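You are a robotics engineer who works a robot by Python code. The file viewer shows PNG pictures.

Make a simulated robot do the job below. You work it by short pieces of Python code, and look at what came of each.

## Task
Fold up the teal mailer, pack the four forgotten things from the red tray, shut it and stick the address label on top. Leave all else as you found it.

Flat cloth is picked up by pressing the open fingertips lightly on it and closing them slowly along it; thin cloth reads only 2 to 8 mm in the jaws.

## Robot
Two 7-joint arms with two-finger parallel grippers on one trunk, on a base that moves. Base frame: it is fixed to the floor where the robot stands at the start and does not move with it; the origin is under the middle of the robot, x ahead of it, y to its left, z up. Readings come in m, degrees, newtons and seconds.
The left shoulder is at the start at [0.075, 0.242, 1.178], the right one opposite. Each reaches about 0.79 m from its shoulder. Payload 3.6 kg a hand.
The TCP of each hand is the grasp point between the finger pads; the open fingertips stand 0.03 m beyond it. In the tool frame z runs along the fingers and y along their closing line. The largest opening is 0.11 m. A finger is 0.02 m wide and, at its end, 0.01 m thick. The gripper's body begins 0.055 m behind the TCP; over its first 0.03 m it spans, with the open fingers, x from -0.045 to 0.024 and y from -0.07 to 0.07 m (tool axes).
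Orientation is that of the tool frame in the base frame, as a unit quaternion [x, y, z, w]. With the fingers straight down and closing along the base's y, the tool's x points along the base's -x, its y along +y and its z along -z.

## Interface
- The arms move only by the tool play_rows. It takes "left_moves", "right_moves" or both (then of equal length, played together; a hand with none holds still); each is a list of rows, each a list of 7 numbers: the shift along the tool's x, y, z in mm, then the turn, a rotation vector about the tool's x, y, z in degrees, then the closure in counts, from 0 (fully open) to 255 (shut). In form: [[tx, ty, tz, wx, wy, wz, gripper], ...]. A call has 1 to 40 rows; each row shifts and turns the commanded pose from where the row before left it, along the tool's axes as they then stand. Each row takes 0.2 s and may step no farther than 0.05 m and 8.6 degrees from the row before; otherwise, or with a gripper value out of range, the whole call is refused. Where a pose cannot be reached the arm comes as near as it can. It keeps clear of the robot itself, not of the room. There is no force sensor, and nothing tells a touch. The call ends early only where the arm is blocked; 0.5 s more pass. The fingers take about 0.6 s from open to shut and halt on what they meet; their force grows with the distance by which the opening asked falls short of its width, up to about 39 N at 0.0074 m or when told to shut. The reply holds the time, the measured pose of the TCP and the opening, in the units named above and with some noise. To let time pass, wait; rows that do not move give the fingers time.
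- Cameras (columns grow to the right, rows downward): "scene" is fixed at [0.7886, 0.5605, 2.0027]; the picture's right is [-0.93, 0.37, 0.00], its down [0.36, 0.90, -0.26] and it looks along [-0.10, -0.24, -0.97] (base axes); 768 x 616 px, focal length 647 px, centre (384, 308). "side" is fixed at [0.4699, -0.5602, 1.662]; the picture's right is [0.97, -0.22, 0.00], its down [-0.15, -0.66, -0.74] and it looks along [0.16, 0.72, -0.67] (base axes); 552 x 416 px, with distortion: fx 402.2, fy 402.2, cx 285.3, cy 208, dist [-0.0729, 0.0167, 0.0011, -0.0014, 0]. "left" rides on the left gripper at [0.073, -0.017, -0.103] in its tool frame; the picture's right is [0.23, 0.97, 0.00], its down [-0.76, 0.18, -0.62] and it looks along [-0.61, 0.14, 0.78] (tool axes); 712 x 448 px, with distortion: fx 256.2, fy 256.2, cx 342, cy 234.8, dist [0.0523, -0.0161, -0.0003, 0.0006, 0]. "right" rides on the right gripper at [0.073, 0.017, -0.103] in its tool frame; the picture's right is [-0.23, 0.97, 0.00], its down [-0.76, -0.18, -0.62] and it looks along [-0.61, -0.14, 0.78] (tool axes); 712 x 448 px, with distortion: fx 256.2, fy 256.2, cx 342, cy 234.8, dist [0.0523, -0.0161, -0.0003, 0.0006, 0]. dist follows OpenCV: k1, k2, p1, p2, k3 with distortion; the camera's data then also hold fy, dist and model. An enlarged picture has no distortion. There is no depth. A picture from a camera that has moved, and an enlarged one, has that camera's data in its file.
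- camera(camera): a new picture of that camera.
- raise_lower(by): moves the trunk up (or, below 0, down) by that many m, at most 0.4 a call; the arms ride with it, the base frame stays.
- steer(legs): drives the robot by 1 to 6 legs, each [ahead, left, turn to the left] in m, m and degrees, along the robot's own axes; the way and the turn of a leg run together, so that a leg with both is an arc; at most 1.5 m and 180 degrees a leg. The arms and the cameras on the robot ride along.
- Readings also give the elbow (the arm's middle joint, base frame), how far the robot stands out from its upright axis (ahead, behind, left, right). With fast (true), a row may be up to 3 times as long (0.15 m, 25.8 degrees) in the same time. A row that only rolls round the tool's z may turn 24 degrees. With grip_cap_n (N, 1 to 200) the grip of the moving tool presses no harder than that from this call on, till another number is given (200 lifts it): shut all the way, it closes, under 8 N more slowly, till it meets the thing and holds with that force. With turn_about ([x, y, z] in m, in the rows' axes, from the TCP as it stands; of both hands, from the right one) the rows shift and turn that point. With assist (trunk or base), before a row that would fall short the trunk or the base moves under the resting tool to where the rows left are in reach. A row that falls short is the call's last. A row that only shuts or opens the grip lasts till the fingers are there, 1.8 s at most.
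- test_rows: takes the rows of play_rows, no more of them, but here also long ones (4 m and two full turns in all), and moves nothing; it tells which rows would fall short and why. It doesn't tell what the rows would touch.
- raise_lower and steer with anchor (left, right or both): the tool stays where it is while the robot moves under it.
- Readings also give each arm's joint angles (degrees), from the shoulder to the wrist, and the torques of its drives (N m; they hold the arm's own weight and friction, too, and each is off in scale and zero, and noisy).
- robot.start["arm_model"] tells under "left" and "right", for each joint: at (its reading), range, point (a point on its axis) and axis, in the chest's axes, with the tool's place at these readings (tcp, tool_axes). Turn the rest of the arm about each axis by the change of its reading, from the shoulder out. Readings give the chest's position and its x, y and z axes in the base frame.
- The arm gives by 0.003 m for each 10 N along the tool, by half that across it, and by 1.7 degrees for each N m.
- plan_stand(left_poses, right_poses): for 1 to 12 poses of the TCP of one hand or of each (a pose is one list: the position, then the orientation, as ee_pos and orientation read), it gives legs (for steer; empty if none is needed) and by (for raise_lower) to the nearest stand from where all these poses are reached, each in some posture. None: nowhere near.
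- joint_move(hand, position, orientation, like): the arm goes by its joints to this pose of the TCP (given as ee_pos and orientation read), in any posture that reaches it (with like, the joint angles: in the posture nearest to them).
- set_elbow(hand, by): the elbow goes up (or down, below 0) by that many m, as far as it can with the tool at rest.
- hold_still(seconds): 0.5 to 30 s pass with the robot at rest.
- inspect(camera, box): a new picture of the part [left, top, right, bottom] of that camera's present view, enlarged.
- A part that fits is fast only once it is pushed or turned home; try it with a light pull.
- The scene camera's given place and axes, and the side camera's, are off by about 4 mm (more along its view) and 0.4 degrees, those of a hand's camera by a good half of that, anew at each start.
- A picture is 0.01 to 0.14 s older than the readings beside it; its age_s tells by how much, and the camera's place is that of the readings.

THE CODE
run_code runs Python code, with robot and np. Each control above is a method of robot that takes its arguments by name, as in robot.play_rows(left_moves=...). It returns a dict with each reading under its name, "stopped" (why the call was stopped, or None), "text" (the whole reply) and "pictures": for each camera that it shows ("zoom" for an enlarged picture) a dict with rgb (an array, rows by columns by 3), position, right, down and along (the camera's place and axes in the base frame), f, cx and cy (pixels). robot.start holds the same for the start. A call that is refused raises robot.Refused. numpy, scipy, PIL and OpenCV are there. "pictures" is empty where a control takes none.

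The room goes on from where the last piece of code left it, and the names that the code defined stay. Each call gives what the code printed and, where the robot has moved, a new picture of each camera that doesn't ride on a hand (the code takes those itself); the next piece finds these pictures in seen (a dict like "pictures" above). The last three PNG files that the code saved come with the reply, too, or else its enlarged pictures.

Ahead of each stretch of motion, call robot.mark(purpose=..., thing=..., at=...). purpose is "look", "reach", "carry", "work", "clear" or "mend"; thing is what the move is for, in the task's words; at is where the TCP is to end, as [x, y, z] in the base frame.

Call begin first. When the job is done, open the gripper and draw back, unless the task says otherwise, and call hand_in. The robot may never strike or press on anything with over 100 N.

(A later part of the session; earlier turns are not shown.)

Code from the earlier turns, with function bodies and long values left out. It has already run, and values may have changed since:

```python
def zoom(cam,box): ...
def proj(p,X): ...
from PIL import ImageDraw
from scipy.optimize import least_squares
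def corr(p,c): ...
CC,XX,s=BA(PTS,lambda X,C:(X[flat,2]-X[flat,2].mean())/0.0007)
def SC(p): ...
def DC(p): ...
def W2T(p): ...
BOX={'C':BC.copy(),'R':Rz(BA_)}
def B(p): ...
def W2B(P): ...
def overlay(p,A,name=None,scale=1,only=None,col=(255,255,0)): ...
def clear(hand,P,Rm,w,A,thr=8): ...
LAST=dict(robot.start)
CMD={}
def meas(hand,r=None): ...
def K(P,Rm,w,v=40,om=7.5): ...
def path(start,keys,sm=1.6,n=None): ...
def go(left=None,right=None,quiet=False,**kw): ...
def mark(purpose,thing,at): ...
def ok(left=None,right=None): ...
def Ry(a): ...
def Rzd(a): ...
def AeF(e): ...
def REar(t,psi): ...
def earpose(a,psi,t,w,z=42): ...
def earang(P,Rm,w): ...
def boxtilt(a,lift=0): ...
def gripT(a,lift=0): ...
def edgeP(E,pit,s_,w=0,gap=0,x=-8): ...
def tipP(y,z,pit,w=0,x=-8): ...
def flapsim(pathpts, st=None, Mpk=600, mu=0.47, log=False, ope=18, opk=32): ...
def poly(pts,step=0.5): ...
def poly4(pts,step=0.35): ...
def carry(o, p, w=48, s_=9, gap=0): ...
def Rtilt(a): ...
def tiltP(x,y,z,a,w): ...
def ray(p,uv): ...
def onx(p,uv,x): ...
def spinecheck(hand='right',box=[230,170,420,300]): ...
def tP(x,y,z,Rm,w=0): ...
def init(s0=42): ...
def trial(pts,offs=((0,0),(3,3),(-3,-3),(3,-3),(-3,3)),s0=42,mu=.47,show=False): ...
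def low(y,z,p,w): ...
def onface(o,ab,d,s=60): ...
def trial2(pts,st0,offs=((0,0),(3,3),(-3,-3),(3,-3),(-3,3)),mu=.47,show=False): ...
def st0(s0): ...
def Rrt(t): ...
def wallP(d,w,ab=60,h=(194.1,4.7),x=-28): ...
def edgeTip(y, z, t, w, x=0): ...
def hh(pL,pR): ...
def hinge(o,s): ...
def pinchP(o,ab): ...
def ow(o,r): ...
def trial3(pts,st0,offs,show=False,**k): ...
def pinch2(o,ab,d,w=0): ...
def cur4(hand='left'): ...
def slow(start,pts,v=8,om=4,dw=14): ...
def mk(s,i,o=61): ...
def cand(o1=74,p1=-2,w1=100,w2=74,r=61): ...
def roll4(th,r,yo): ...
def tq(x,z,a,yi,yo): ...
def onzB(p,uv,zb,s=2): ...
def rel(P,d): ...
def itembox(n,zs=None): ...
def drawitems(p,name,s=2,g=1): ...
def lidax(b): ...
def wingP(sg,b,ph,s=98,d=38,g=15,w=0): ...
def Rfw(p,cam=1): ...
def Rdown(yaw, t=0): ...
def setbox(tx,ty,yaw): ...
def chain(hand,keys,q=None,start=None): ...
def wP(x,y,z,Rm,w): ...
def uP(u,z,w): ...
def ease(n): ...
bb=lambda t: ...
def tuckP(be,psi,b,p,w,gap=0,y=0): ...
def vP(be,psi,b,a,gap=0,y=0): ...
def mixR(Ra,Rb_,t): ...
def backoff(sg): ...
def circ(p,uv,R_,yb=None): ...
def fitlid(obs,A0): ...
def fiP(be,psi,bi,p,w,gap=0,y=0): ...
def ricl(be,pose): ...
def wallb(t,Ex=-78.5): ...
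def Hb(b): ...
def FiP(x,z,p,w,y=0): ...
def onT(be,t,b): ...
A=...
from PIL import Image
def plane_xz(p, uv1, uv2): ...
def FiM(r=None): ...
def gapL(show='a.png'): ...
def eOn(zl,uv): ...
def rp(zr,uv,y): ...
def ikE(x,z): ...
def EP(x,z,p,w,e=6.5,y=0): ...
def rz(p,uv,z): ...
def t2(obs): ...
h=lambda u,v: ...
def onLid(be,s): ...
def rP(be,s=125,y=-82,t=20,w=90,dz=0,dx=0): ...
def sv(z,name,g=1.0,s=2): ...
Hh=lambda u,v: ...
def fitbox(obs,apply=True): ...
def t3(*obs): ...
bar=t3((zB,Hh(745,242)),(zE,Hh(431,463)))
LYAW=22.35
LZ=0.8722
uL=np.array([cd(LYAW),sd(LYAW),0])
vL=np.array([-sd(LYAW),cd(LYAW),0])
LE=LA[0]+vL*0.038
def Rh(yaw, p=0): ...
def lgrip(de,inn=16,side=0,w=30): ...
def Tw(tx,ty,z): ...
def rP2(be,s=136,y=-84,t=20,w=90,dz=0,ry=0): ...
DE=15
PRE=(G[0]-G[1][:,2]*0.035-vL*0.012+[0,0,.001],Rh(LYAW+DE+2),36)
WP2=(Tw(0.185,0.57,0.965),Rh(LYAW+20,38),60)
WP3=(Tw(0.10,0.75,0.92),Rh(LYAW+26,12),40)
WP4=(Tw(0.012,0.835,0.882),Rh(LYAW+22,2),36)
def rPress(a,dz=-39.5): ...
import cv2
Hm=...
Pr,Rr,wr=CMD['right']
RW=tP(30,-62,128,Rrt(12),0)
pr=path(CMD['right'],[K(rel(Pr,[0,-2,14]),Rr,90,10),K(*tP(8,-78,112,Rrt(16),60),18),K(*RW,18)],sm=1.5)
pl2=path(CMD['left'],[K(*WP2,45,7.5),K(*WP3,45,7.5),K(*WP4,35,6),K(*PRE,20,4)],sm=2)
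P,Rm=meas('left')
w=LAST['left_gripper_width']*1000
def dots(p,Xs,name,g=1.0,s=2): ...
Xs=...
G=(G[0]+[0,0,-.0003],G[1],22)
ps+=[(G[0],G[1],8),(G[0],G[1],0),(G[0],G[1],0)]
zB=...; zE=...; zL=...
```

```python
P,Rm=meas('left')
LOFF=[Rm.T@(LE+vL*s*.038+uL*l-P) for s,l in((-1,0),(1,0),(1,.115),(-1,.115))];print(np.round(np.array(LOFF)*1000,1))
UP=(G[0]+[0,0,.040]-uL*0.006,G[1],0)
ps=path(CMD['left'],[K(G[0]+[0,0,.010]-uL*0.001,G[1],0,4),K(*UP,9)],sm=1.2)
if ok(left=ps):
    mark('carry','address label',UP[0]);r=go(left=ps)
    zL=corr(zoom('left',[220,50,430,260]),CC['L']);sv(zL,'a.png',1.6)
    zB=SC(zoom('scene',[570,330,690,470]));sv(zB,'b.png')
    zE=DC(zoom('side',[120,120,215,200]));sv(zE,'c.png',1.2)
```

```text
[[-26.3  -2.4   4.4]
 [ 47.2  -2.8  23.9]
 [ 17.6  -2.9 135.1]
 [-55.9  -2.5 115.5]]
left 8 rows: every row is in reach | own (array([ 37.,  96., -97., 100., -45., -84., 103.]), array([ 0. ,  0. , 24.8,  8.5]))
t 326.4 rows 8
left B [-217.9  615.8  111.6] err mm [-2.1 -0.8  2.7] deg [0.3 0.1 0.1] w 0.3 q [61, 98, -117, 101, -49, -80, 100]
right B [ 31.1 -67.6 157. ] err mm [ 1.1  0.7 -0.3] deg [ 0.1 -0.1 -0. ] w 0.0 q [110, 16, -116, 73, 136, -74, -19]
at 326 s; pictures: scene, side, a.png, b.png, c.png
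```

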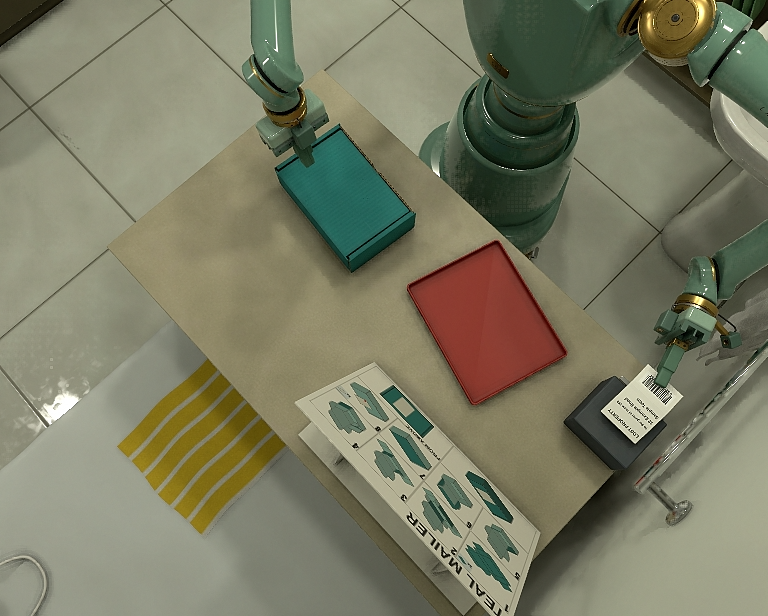

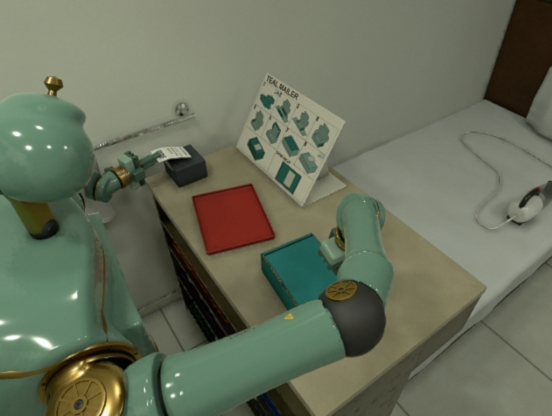

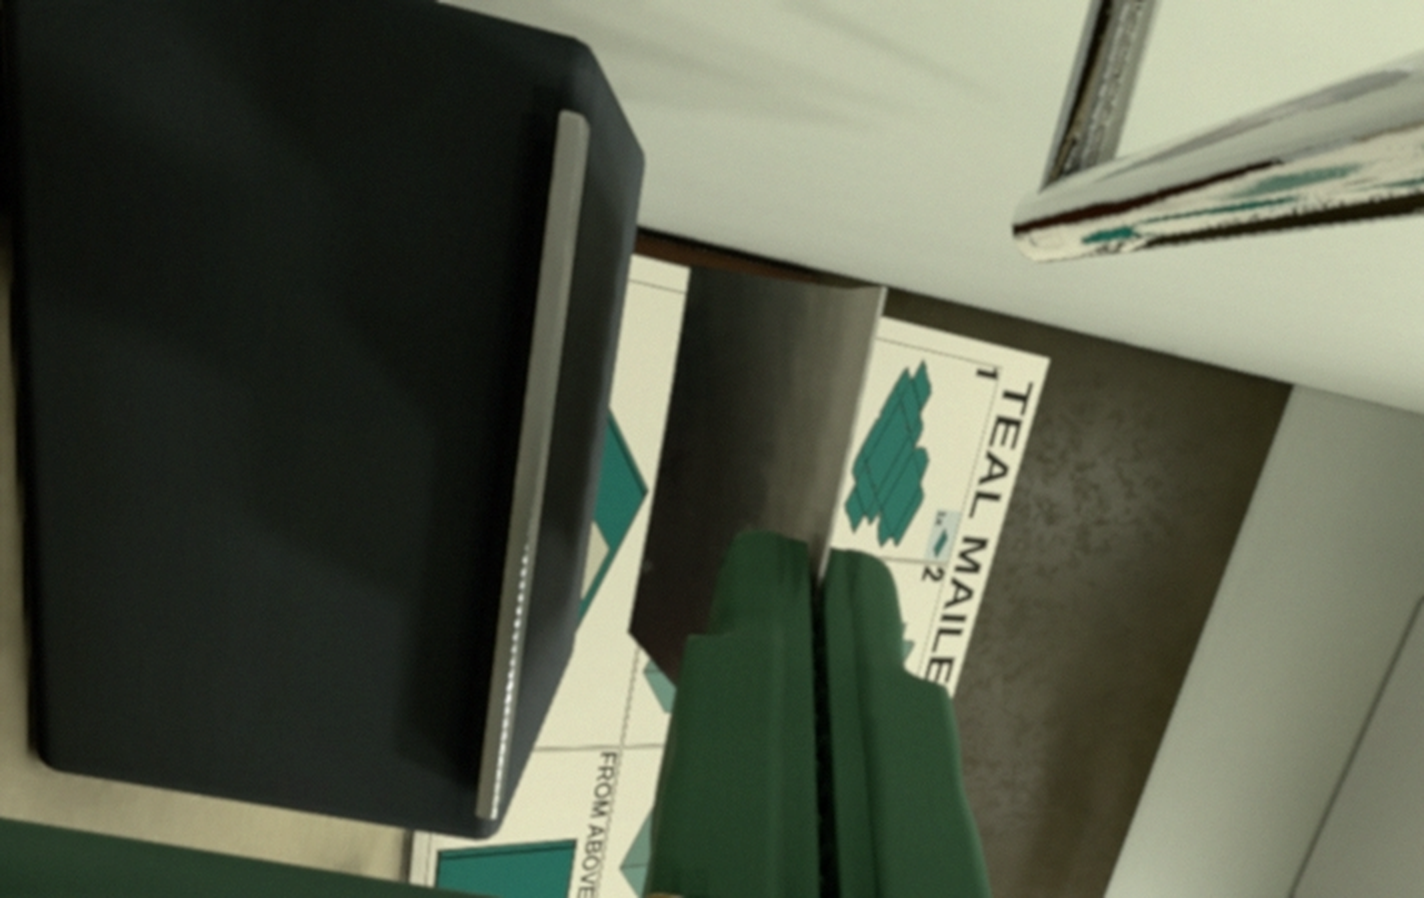

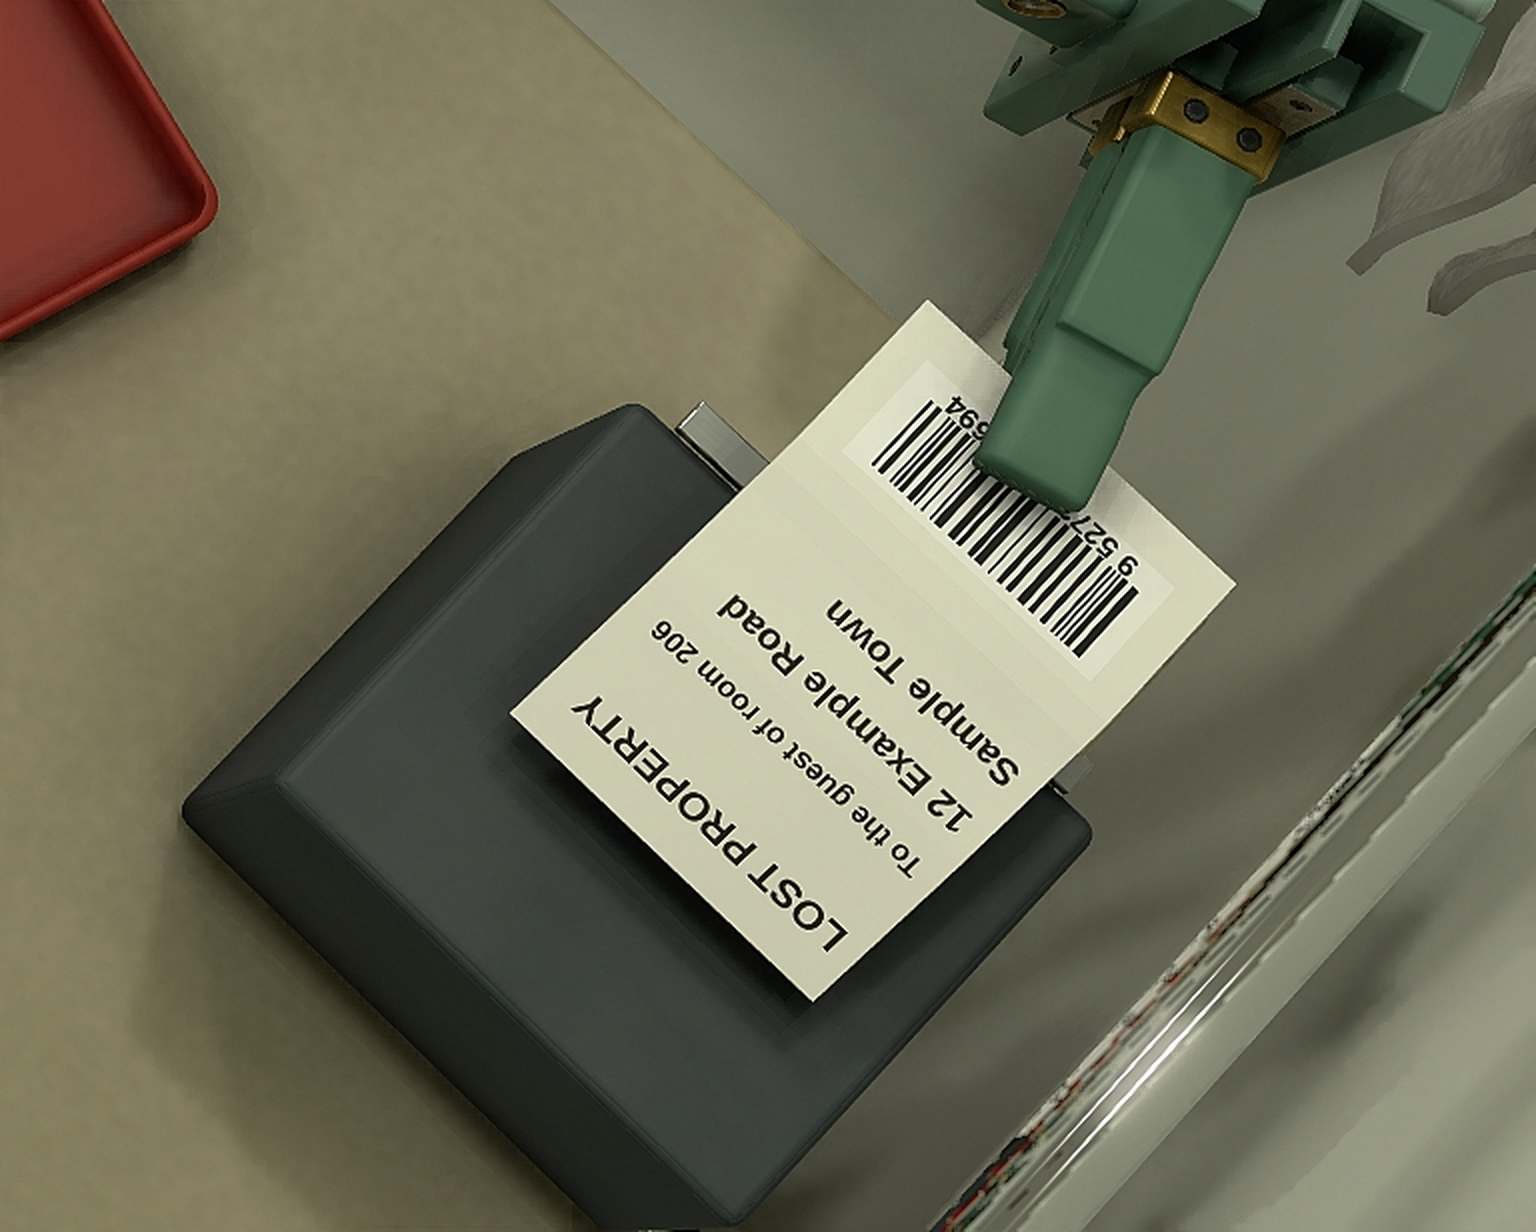

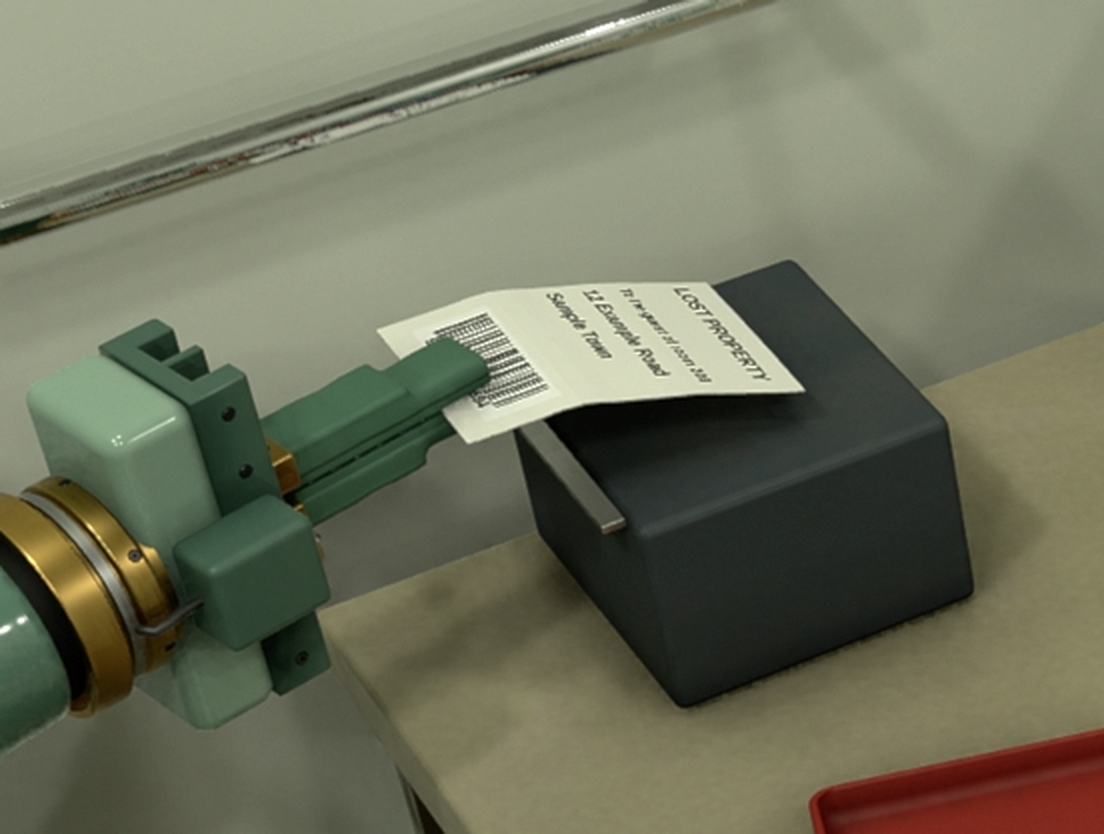

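```python
P,Rm=meas('left')
cs=[t3((zB,Hh(*a)),(zE,Hh(*b))) for a,b in(((927,299),(468,443)),((1236,584),(377,328)),((813,1002),(709,282)),((510,713),(804,391)),((798,441),(580,405)))]
for X,r_ in cs:print(W2T(X),r_,(Rm.T@(X-P)*1000).round(1))
LH=[Rm.T@(X-P) for X,_ in cs]
byaw=np.degrees(np.arctan2(BOX['R'][1,0],BOX['R'][0,0]))
e_=(LH[2]+LH[3])/2-(LH[0]+LH[1])/2;lyaw_in=np.degrees(np.arctan2(e_[0],e_[2]));print('label axis in hand',lyaw_in,np.degrees(np.arctan2(-(LH[1]-LH[0])[2],(LH[1]-LH[0])[0])))
zS=SC(zoom('scene',[260,100,440,280]));A.update(lid=91.5,tuck=90);overlay(zS,A,'a.png',2,only=['lid','F','oL','oR'])
```

```text
[0.0382 0.8776 0.9111] [0.3, 0.3] [-26.3  -3.4   4.5]
[0.0384 0.954  0.9115] [0.3, 0.3] [47.5 -3.4 24.6]
[0.1491 0.9542 0.887 ] [0.1, 0.1] [ 18.6 -27.7 131.5]
[0.1485 0.878  0.886 ] [0.4, 0.4] [-54.8 -28.3 111.1]
[0.0761 0.8788 0.9092] [0.8, 0.8] [-35.   -5.2  41.3]
label axis in hand -15.033599545575722 -15.257316892241072
at 326 s; pictures: a.png
```

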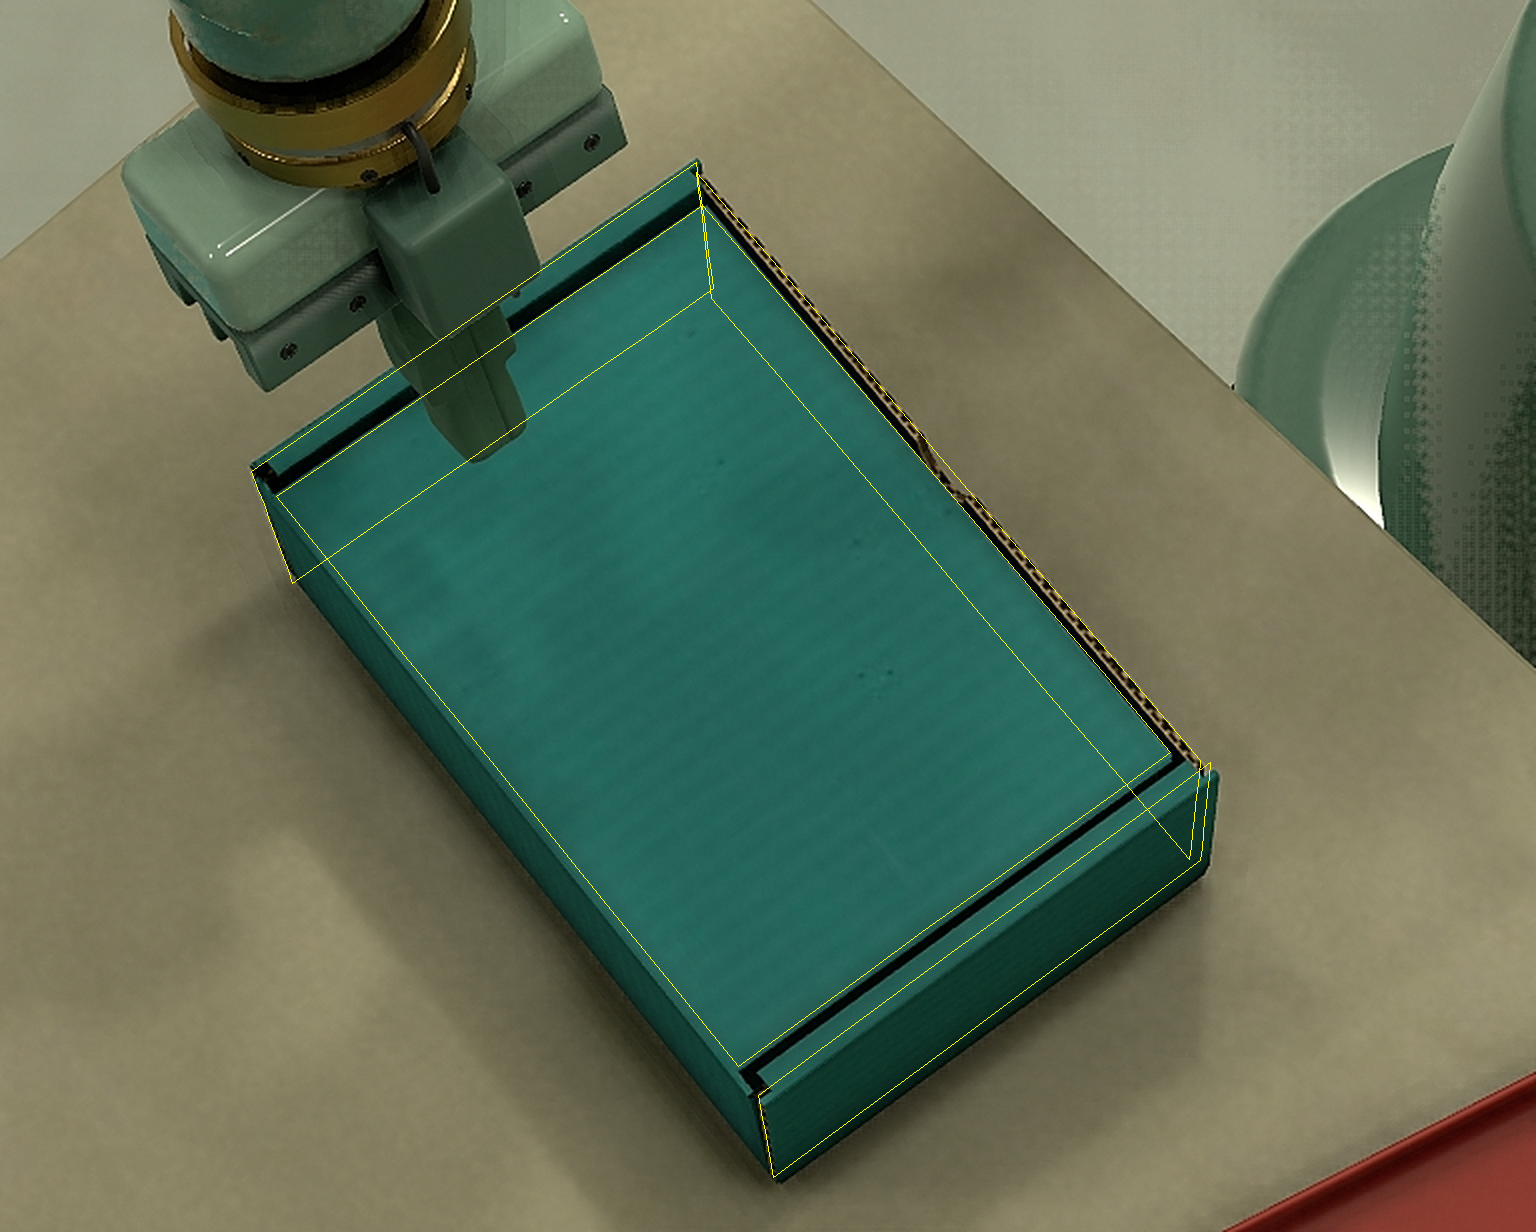

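```python
NH=(LH[0]+LH[1])/2;DE2=15.15;LY=-20.7
def labP(x,y,z,p=0,w=0,dyaw=0):
    Rm=BOX['R']@Rzd(dyaw)@Ry(p)@Rh(DE2);return B([x,y,z])-Rm@NH,Rm,w
HOV=labP(-55,LY,113)
ks=[K(Tw(0.055,0.81,0.932),Rh(LYAW+19),0,28),K(Tw(0.125,0.62,0.938),Rh(LYAW+19),0,40),K(Tw(0.125,0.42,0.935),Rh(LYAW+13),0,40),K(*labP(-55,LY+35,120),28),K(*HOV,14)]
ps=path(CMD['left'],ks,sm=2.5)
print([hh(p_,CMD['right']) for p_ in ps[-6:]],[clear('left',*p_,A,15) for p_ in ps[-8:]],max(W2T(p_[0]+p_[1]@LH[3])[0] for p_ in ps))
if ok(left=ps):
    mark('carry','address label',HOV[0]);r=go(left=ps)
    tg=[B([x,LY+y,73.5]) for x in(-57.5,57.5) for y in(-38,38)]
    zB=SC(zoom('scene',[280,110,430,250]));dots(zB,tg,'a.png',1.1)
    zE=DC(zoom('side',[240,225,350,320]));dots(zE,tg,'b.png',1.2)
    pR=corr(robot.camera(camera='right')['pictures']['right'],CC['R']);dots(pR,tg,'c.png',1.1)
```

```text
[98, 81, 68, 61, 58, 57] [[], [], [], [], [], [], [], []] 0.2472327181754451
left 24 rows: every row is in reach | own (array([  34.,   -1.,  -73.,   92.,  -31., -108.,   25.]), array([ 0. ,  0. , 17.4,  7.1]))
t 331.6 rows 24
left B [-68.8 -35.8 117. ] err mm [-2.5 -1.1  0.6] deg [0.1 0.2 0.1] w 0.3 q [55, 0, -96, 91, 10, -138, 56]
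right B [ 31.2 -67.8 156.9] err mm [ 1.2  0.4 -0.4] deg [ 0.1  0.1 -0. ] w 0.0 q [110, 16, -116, 73, 136, -74, -19]
at 332 s; pictures: scene, side, a.png, b.png, c.png
```

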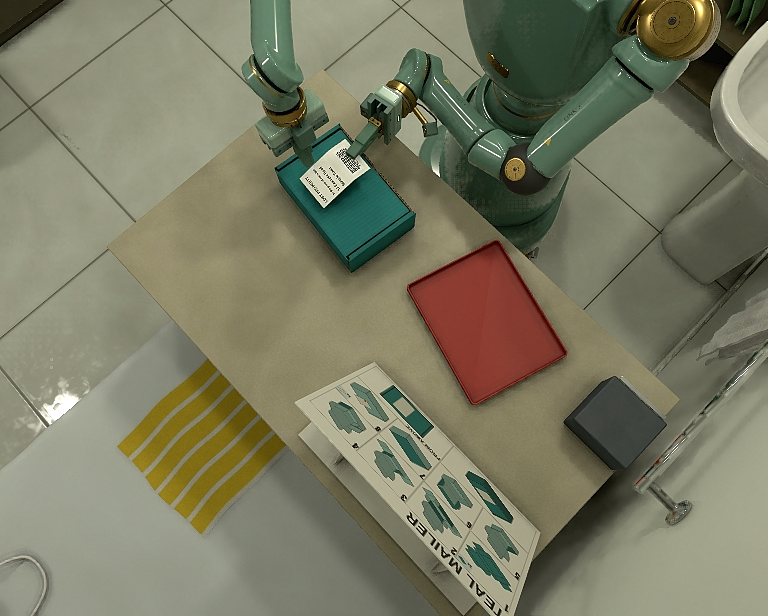

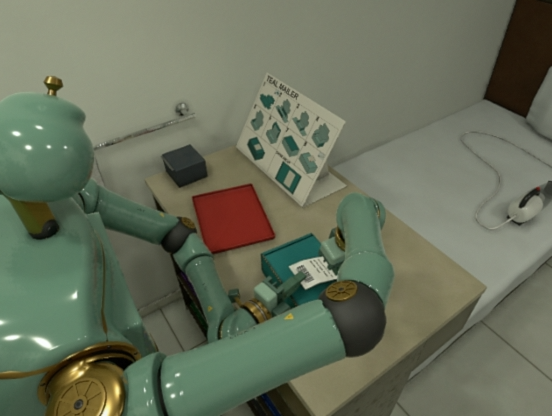

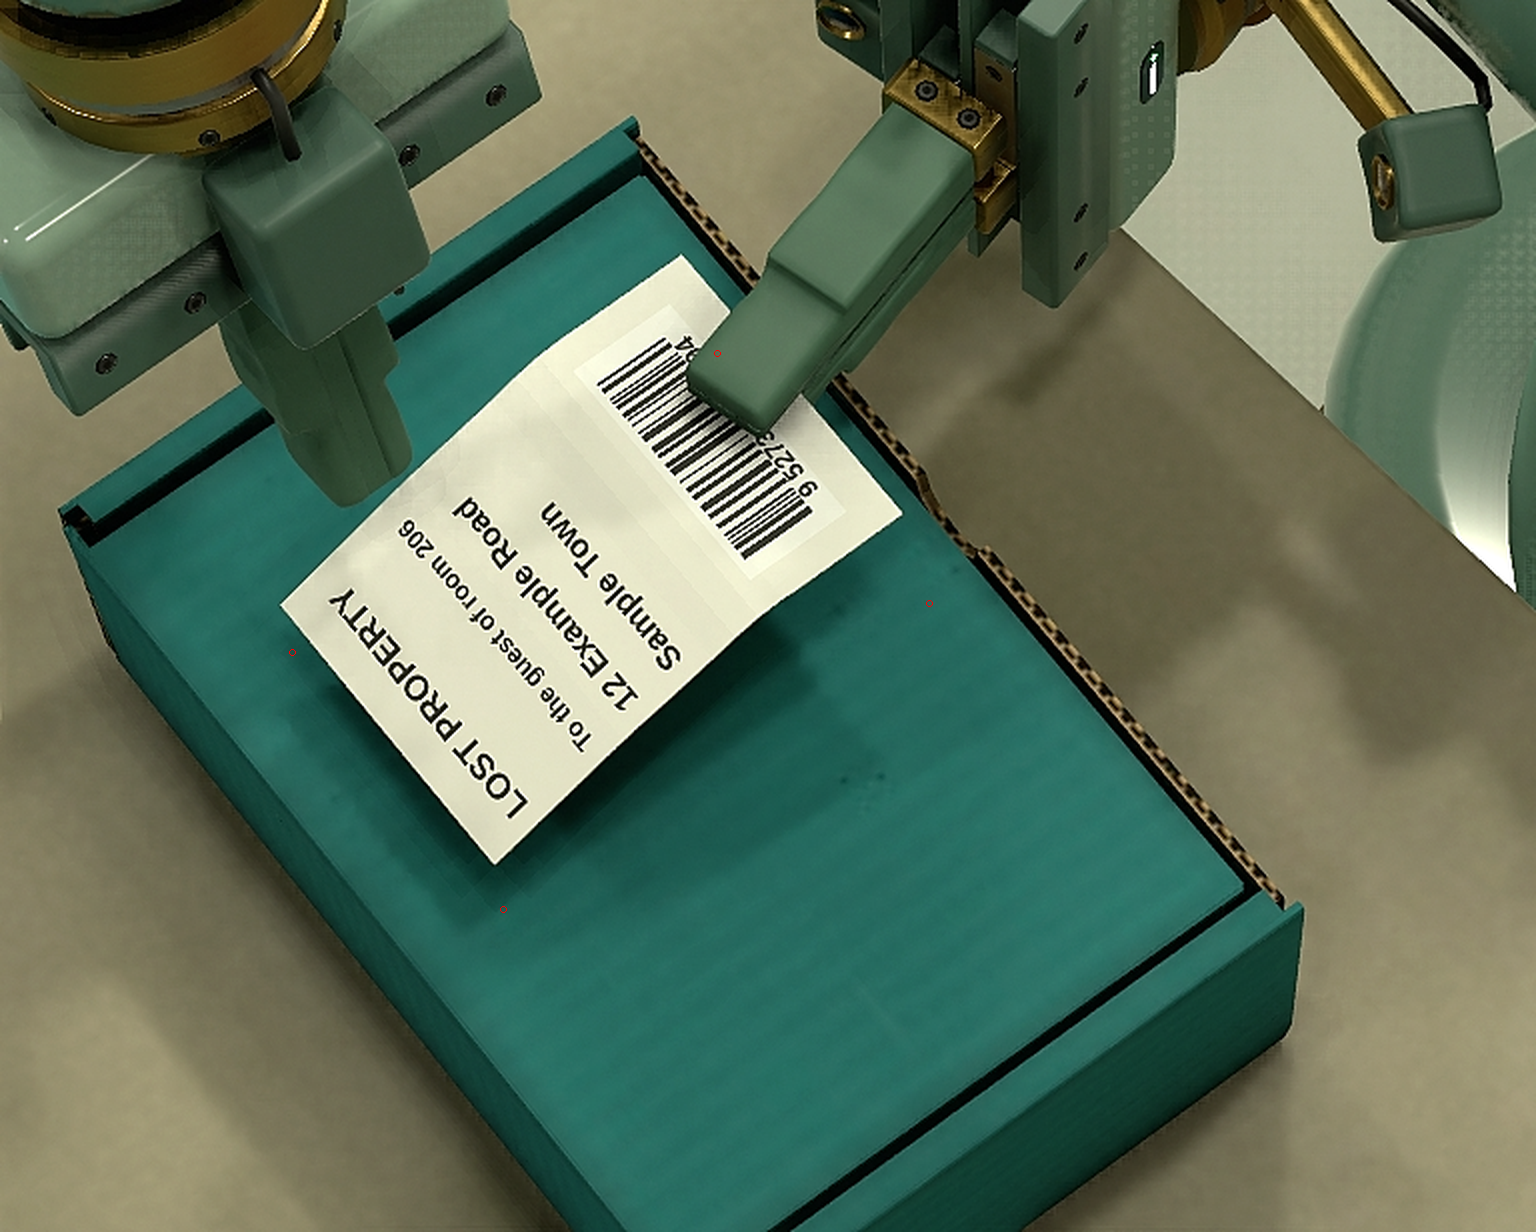

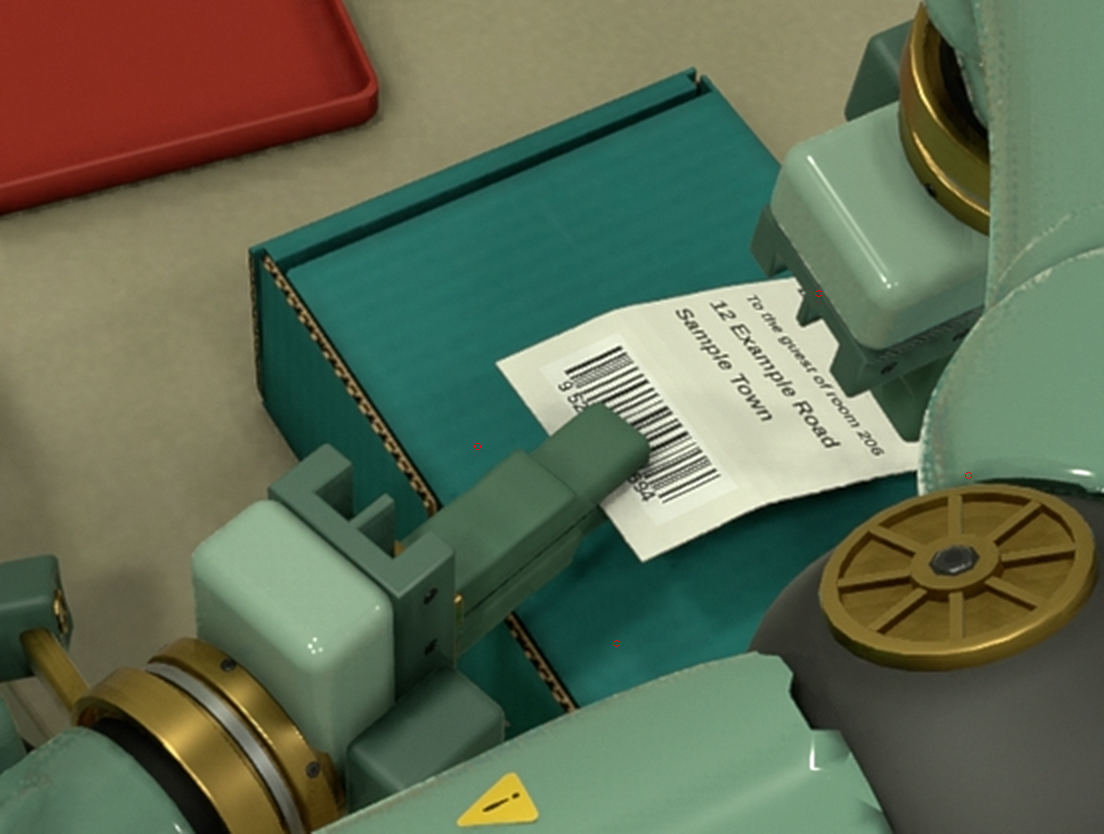

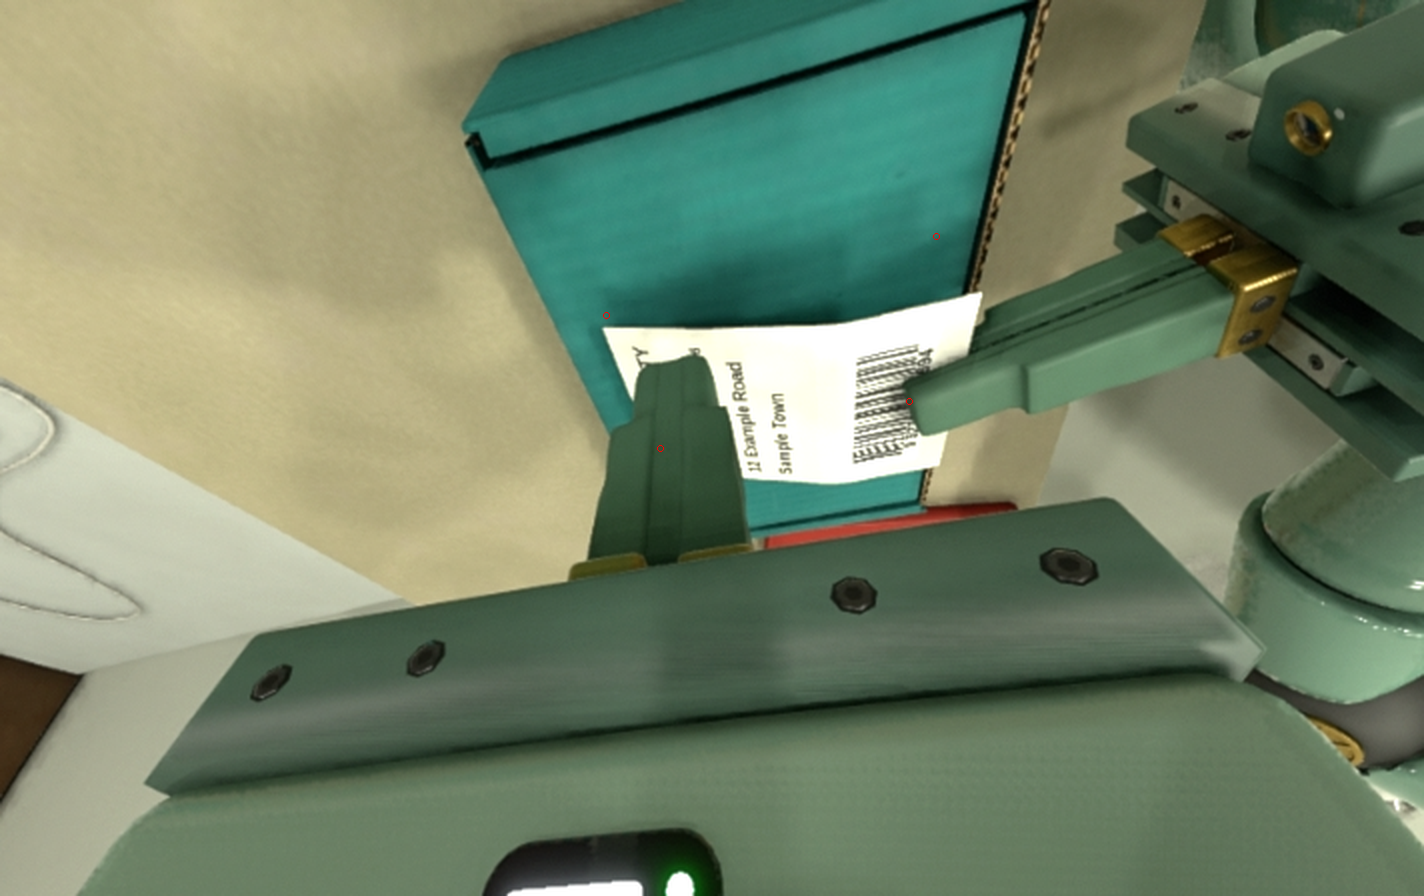

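```python
def tl(*obs,X0=None):
    s=least_squares(lambda x:np.concatenate([(proj(p,B(x))[0]-np.array(uv))/p['f']*np.linalg.norm(B(x)-p['position'])*1000 for p,uv in obs]),np.array([0,0,90.]));return s.x.round(1),s.fun.round(1)
print('near R',tl((zB,Hh(682,254)),(zE,Hh(642,561))),tl((zB,Hh(682,254)),(pR,Hh(982,293)))[0])
print('near L',tl((zB,Hh(902,513)),(zE,Hh(496,362))))
print('far R',tl((zB,Hh(280,605)),(pR,Hh(603,327))))
for z in(86,89,92):print(z,rz(zB,Hh(280,605),z),rz(zB,Hh(496,864),z))
print('lid corners',tl((zB,Hh(1243,886)),(zE,Hh(286,272))),rz(zB,Hh(641,176),70),rz(zB,Hh(1243,886),70),rz(zB,Hh(88,546),73))
print('wall top',tl((zB,Hh(1283,903)),(zE,Hh(267,257))))
print('left elbow',W2T(np.array(LAST['left_elbow'])))
```

```text
near R (array([-54.3, -63.4, 113.5]), array([-0.3,  0. , -0.3, -0. ])) [-54.9 -63.3 113.7]
near L (array([-54.4,  13.1, 113.1]), array([-0.1,  0. , -0.1, -0. ]))
far R (array([ 56.1, -63. ,  87.3]), array([-0.5,  0.1,  0.5,  0. ]))
86 [ 55.4 -63.5  86. ] [54.8 13.  86. ]
89 [ 55.9 -62.1  89. ] [55.3 14.2 89. ]
92 [ 56.5 -60.6  92. ] [55.9 15.4 92. ]
lid corners (array([-72.2, 107.8,  65.2]), array([ 0.1, -0. ,  0.1,  0. ])) [ -71.6 -105.4   70. ] [-70.7 109.3  70. ] [  77.5 -106.8   73. ]
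wall top (array([-75.5, 115.9,  65.8]), array([-0.8,  0.1, -0.8, -0.1]))
left elbow [-0.0564  0.4927  0.959 ]
at 332 s; pictures: none, as the robot has not moved
```

```python
LYc=LY+5
pl=path(CMD['left'],[K(*labP(-54,LYc,104,1),4),K(*labP(-54,LYc,87,5),3.5,1.5)],sm=1.5)
RP0=tP(41,-19,98,Rrt(3),0);RP1=tP(41,-19,78,Rrt(2),0);RP2=tP(41,-19,68.5,Rrt(2),0)
pr=path(CMD['right'],[K(*tP(38,-30,118,Rrt(6),0),7),K(*RP0,6)],sm=1.5,n=len(pl))+path(RP0,[K(*RP1,9),K(*RP2,3.5)],sm=1.2)
print(len(pl),len(pr),hh(pl[-1],pr[-1]),clear('left',*pl[-1],A,8))
if ok(left=pl,right=pr):
    mark('carry','address label',pl[-1][0]);r=go(left=pl,right=pr)
    tg=[B([x+1,LY+1+y,71+x/57*2]) for x in(-57.5,57.5) for y in(-38,38)]
    zB=SC(zoom('scene',[280,110,430,250]));dots(zB,tg,'a.png',1.1)
    zE=DC(zoom('side',[240,225,350,320]));dots(zE,tg,'b.png',1.2)
    pR=corr(robot.camera(camera='right')['pictures']['right'],CC['R']);dots(pR,tg,'c.png',1.0)
```

```text
9 18 55 ['F/r- 6', 'lid/r- 8', 'tuck/r- 8']
left 9 rows: every row is in reach | own (array([  41.,    1.,  -81.,   90.,  -14., -118.,   34.]), array([ 0. ,  0. , 23.7,  4.3]))
right 18 rows: every row is in reach | own (array([  84.,    2.,  -79.,   53.,  107., -106.,   -5.]), array([ 0. ,  0. , 25.1,  6.9]))
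t 335.3 rows 18
left B [-65.8 -30.8  92.3] err mm [-0.8 -1.1  0.9] deg [0.2 0.3 0.1] w 0.3 q [55, 1, -97, 90, 14, -136, 56]
right B [ 40.7 -19.4 101.3] err mm [-0.3  0.6  2.8] deg [-0.1 -0.1 -0.1] w 0.0 q [103, 0, -118, 53, 135, -81, -16]
at 335 s; pictures: scene, side, a.png, b.png, c.png
```

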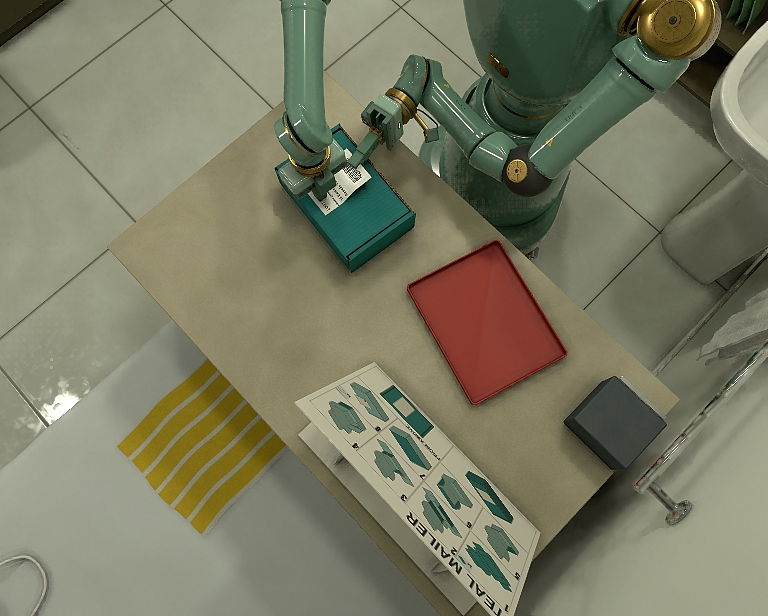

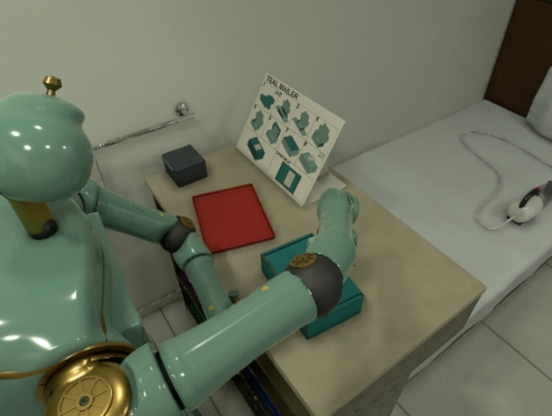

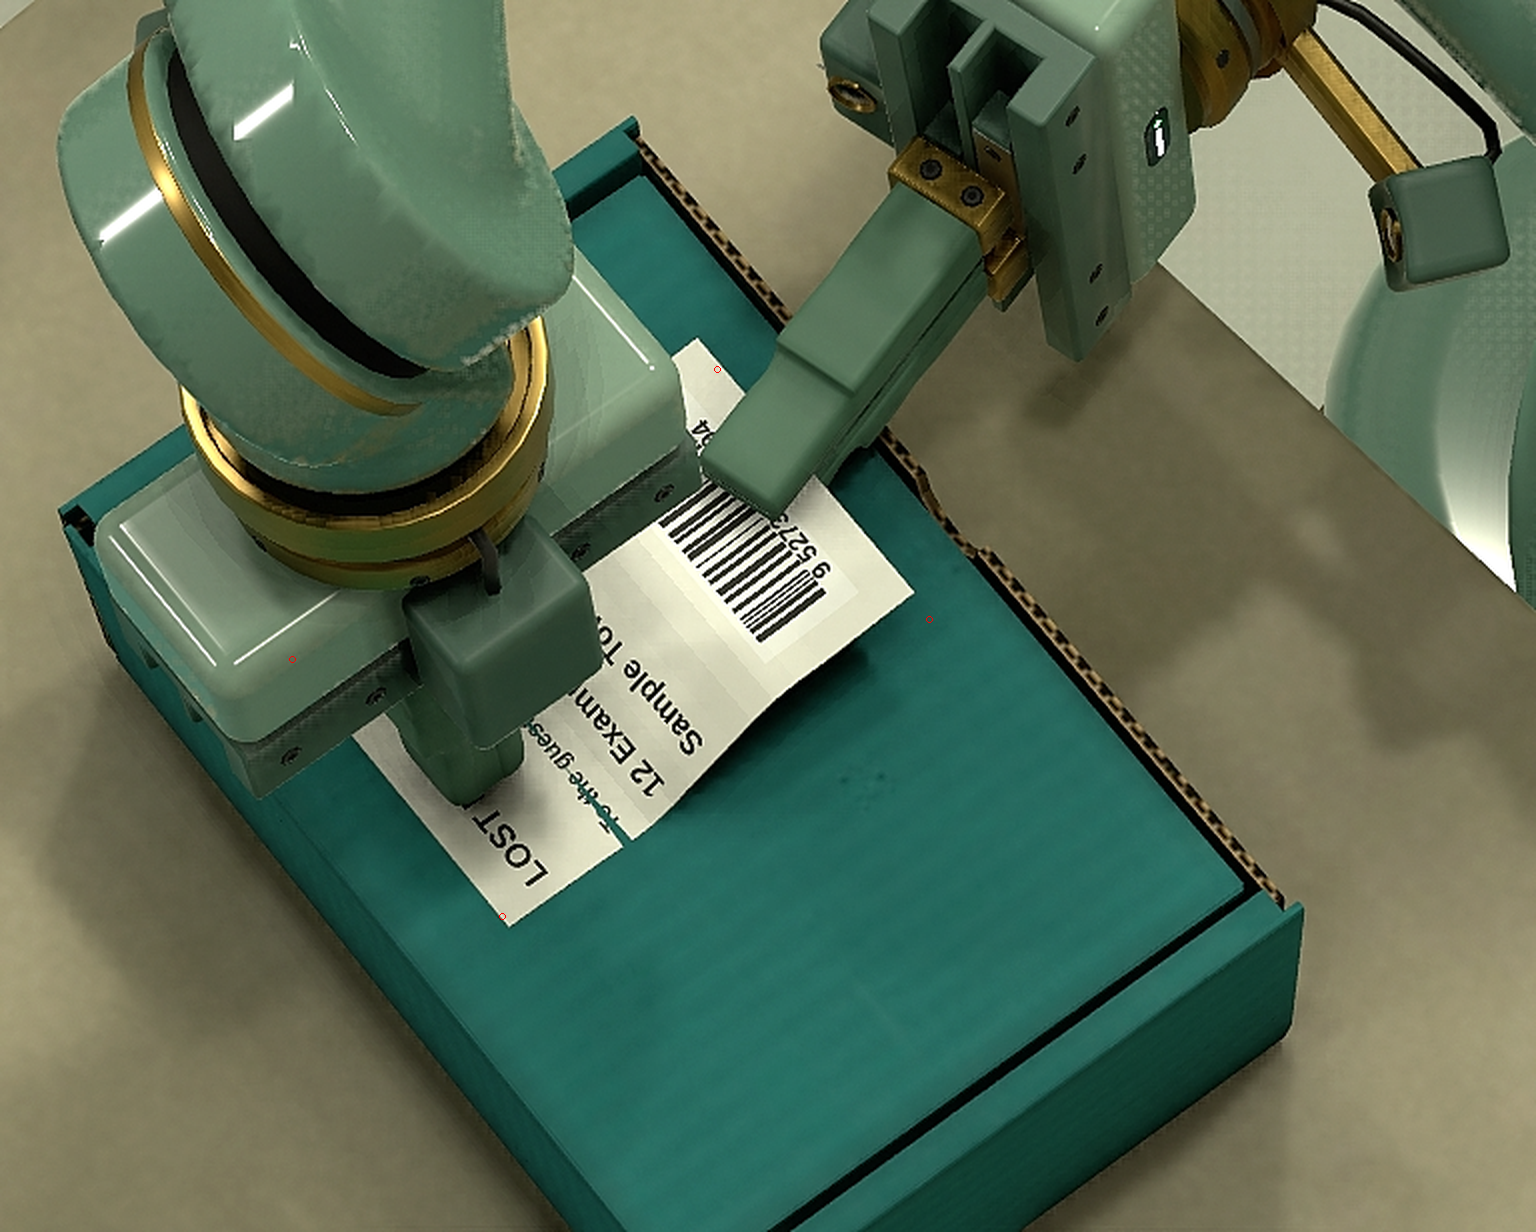

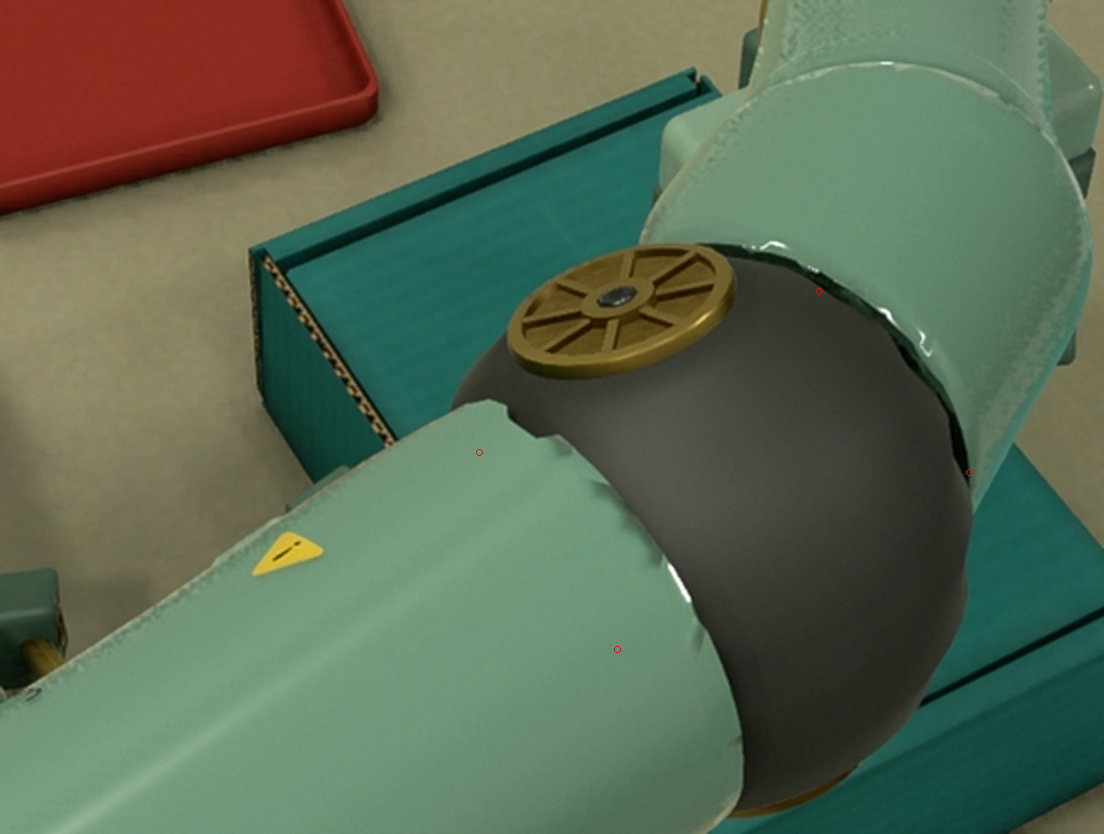

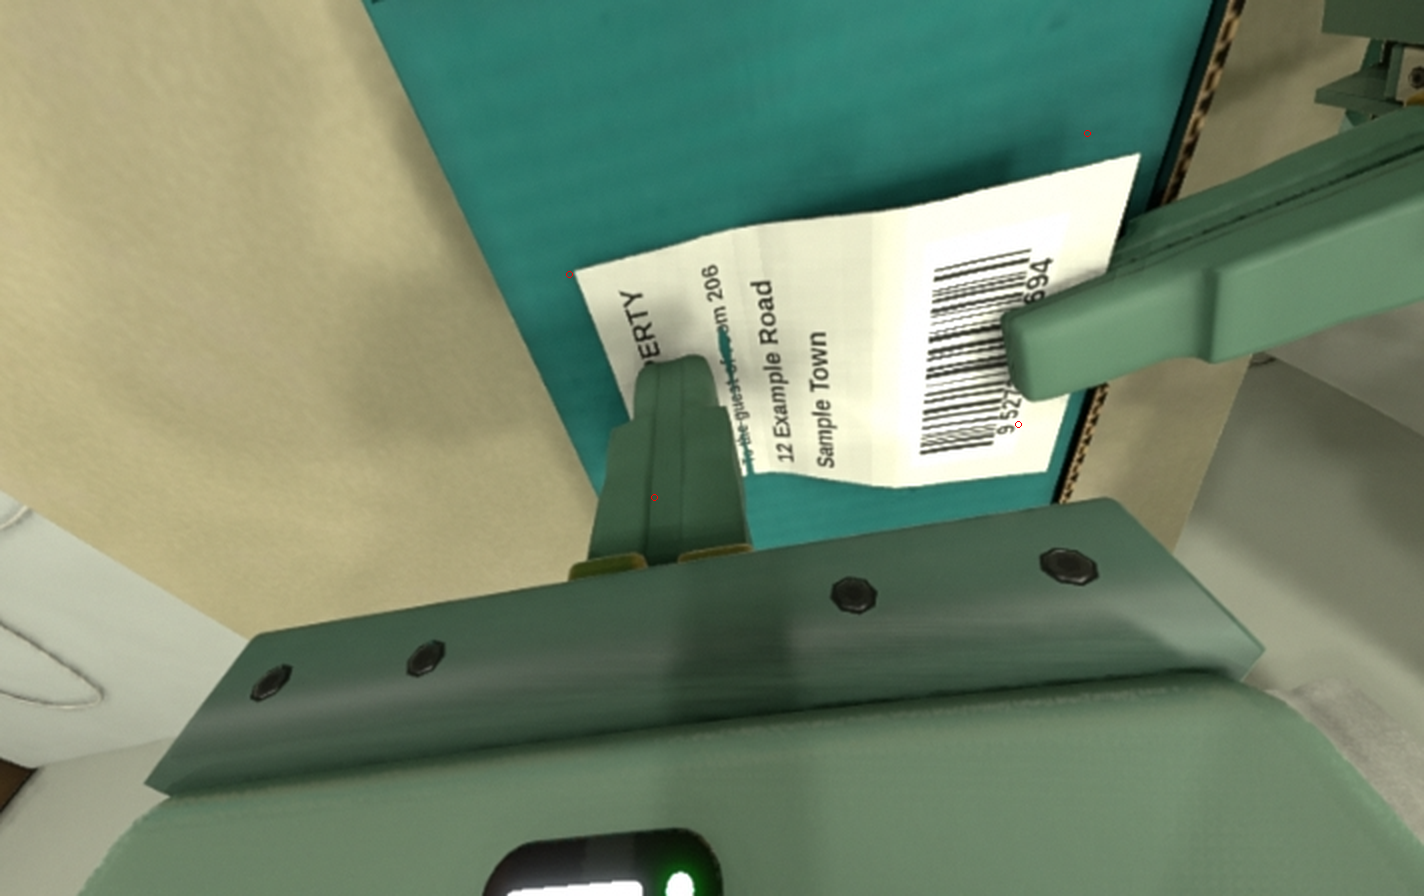

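```python
P0,R0,_=CMD['left'];zt=R0[:,2]
O1=(P0+[0,0,.0015],R0,8)
O2=(P0+[0,0,.002]-zt*0.028,R0,9);O3=(rel(P0-zt*0.055,[0,22,14]),BOX['R']@Rzd(-4)@Ry(6)@BOX['R'].T@R0,20)
REST=(B([-135,150,190]),Rh(byaw,40),100)
pl=[(P0+[0,0,.001],R0,8),O1,O1]+path(O1,[K(*O2,9),K(*O3,18),K(*REST,32,7)],sm=1.8)
for p_ in pl:print(W2B(p_[0]).round(),round(p_[2]),clear('left',*p_,A,6),hh(p_,CMD['right']))
print(ok(left=pl))
```

```text
[-65. -30.  92.] 8 ['F/r- 3', 'lid/r- 5', 'tuck/r- 5'] 50
[-65. -30.  93.] 8 ['F/r- 4', 'lid/r- 6', 'tuck/r- 5'] 50
[-65. -30.  93.] 8 ['F/r- 4', 'lid/r- 6', 'tuck/r- 5'] 50
[-67. -30.  93.] 8 ['F/r- 4', 'lid/r- 6', 'tuck/r- 5'] 50
[-74. -32.  94.] 8 ['F/r- 4', 'tuck/r- 6'] 51
[-83. -34.  95.] 9 [] 54
[-92. -35.  97.] 10 [] 57
[-104.  -30.  102.] 14 [] 61
[-115.  -17.  112.] 22 [] 64
[-121.    6.  123.] 33 [] 62
[-123.   35.  136.] 46 [] 66
[-126.   63.  150.] 60 [] 80
[-129.   91.  163.] 73 [] 100
[-132.  119.  176.] 86 [] 120
[-134.  142.  186.] 96 [] 136
[-135.  150.  190.] 100 [] 142
left 16 rows: left hand would fall short: row 14, 15, 16 (row 14: joint 4 at its end (1 is at the shoulder); short by 0.007 m and 1.0 degrees; the last pose is in reach with the trunk moved by 0.05 m; with assist the robot looks for a place from which the rows are in reach) | own (array([  27.,   17.,  -33.,  144.,   51., -140.,   -2.]), array([17. ,  1.6,  0. , 13.3]))
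False
at 335 s; pictures: scene, side
```

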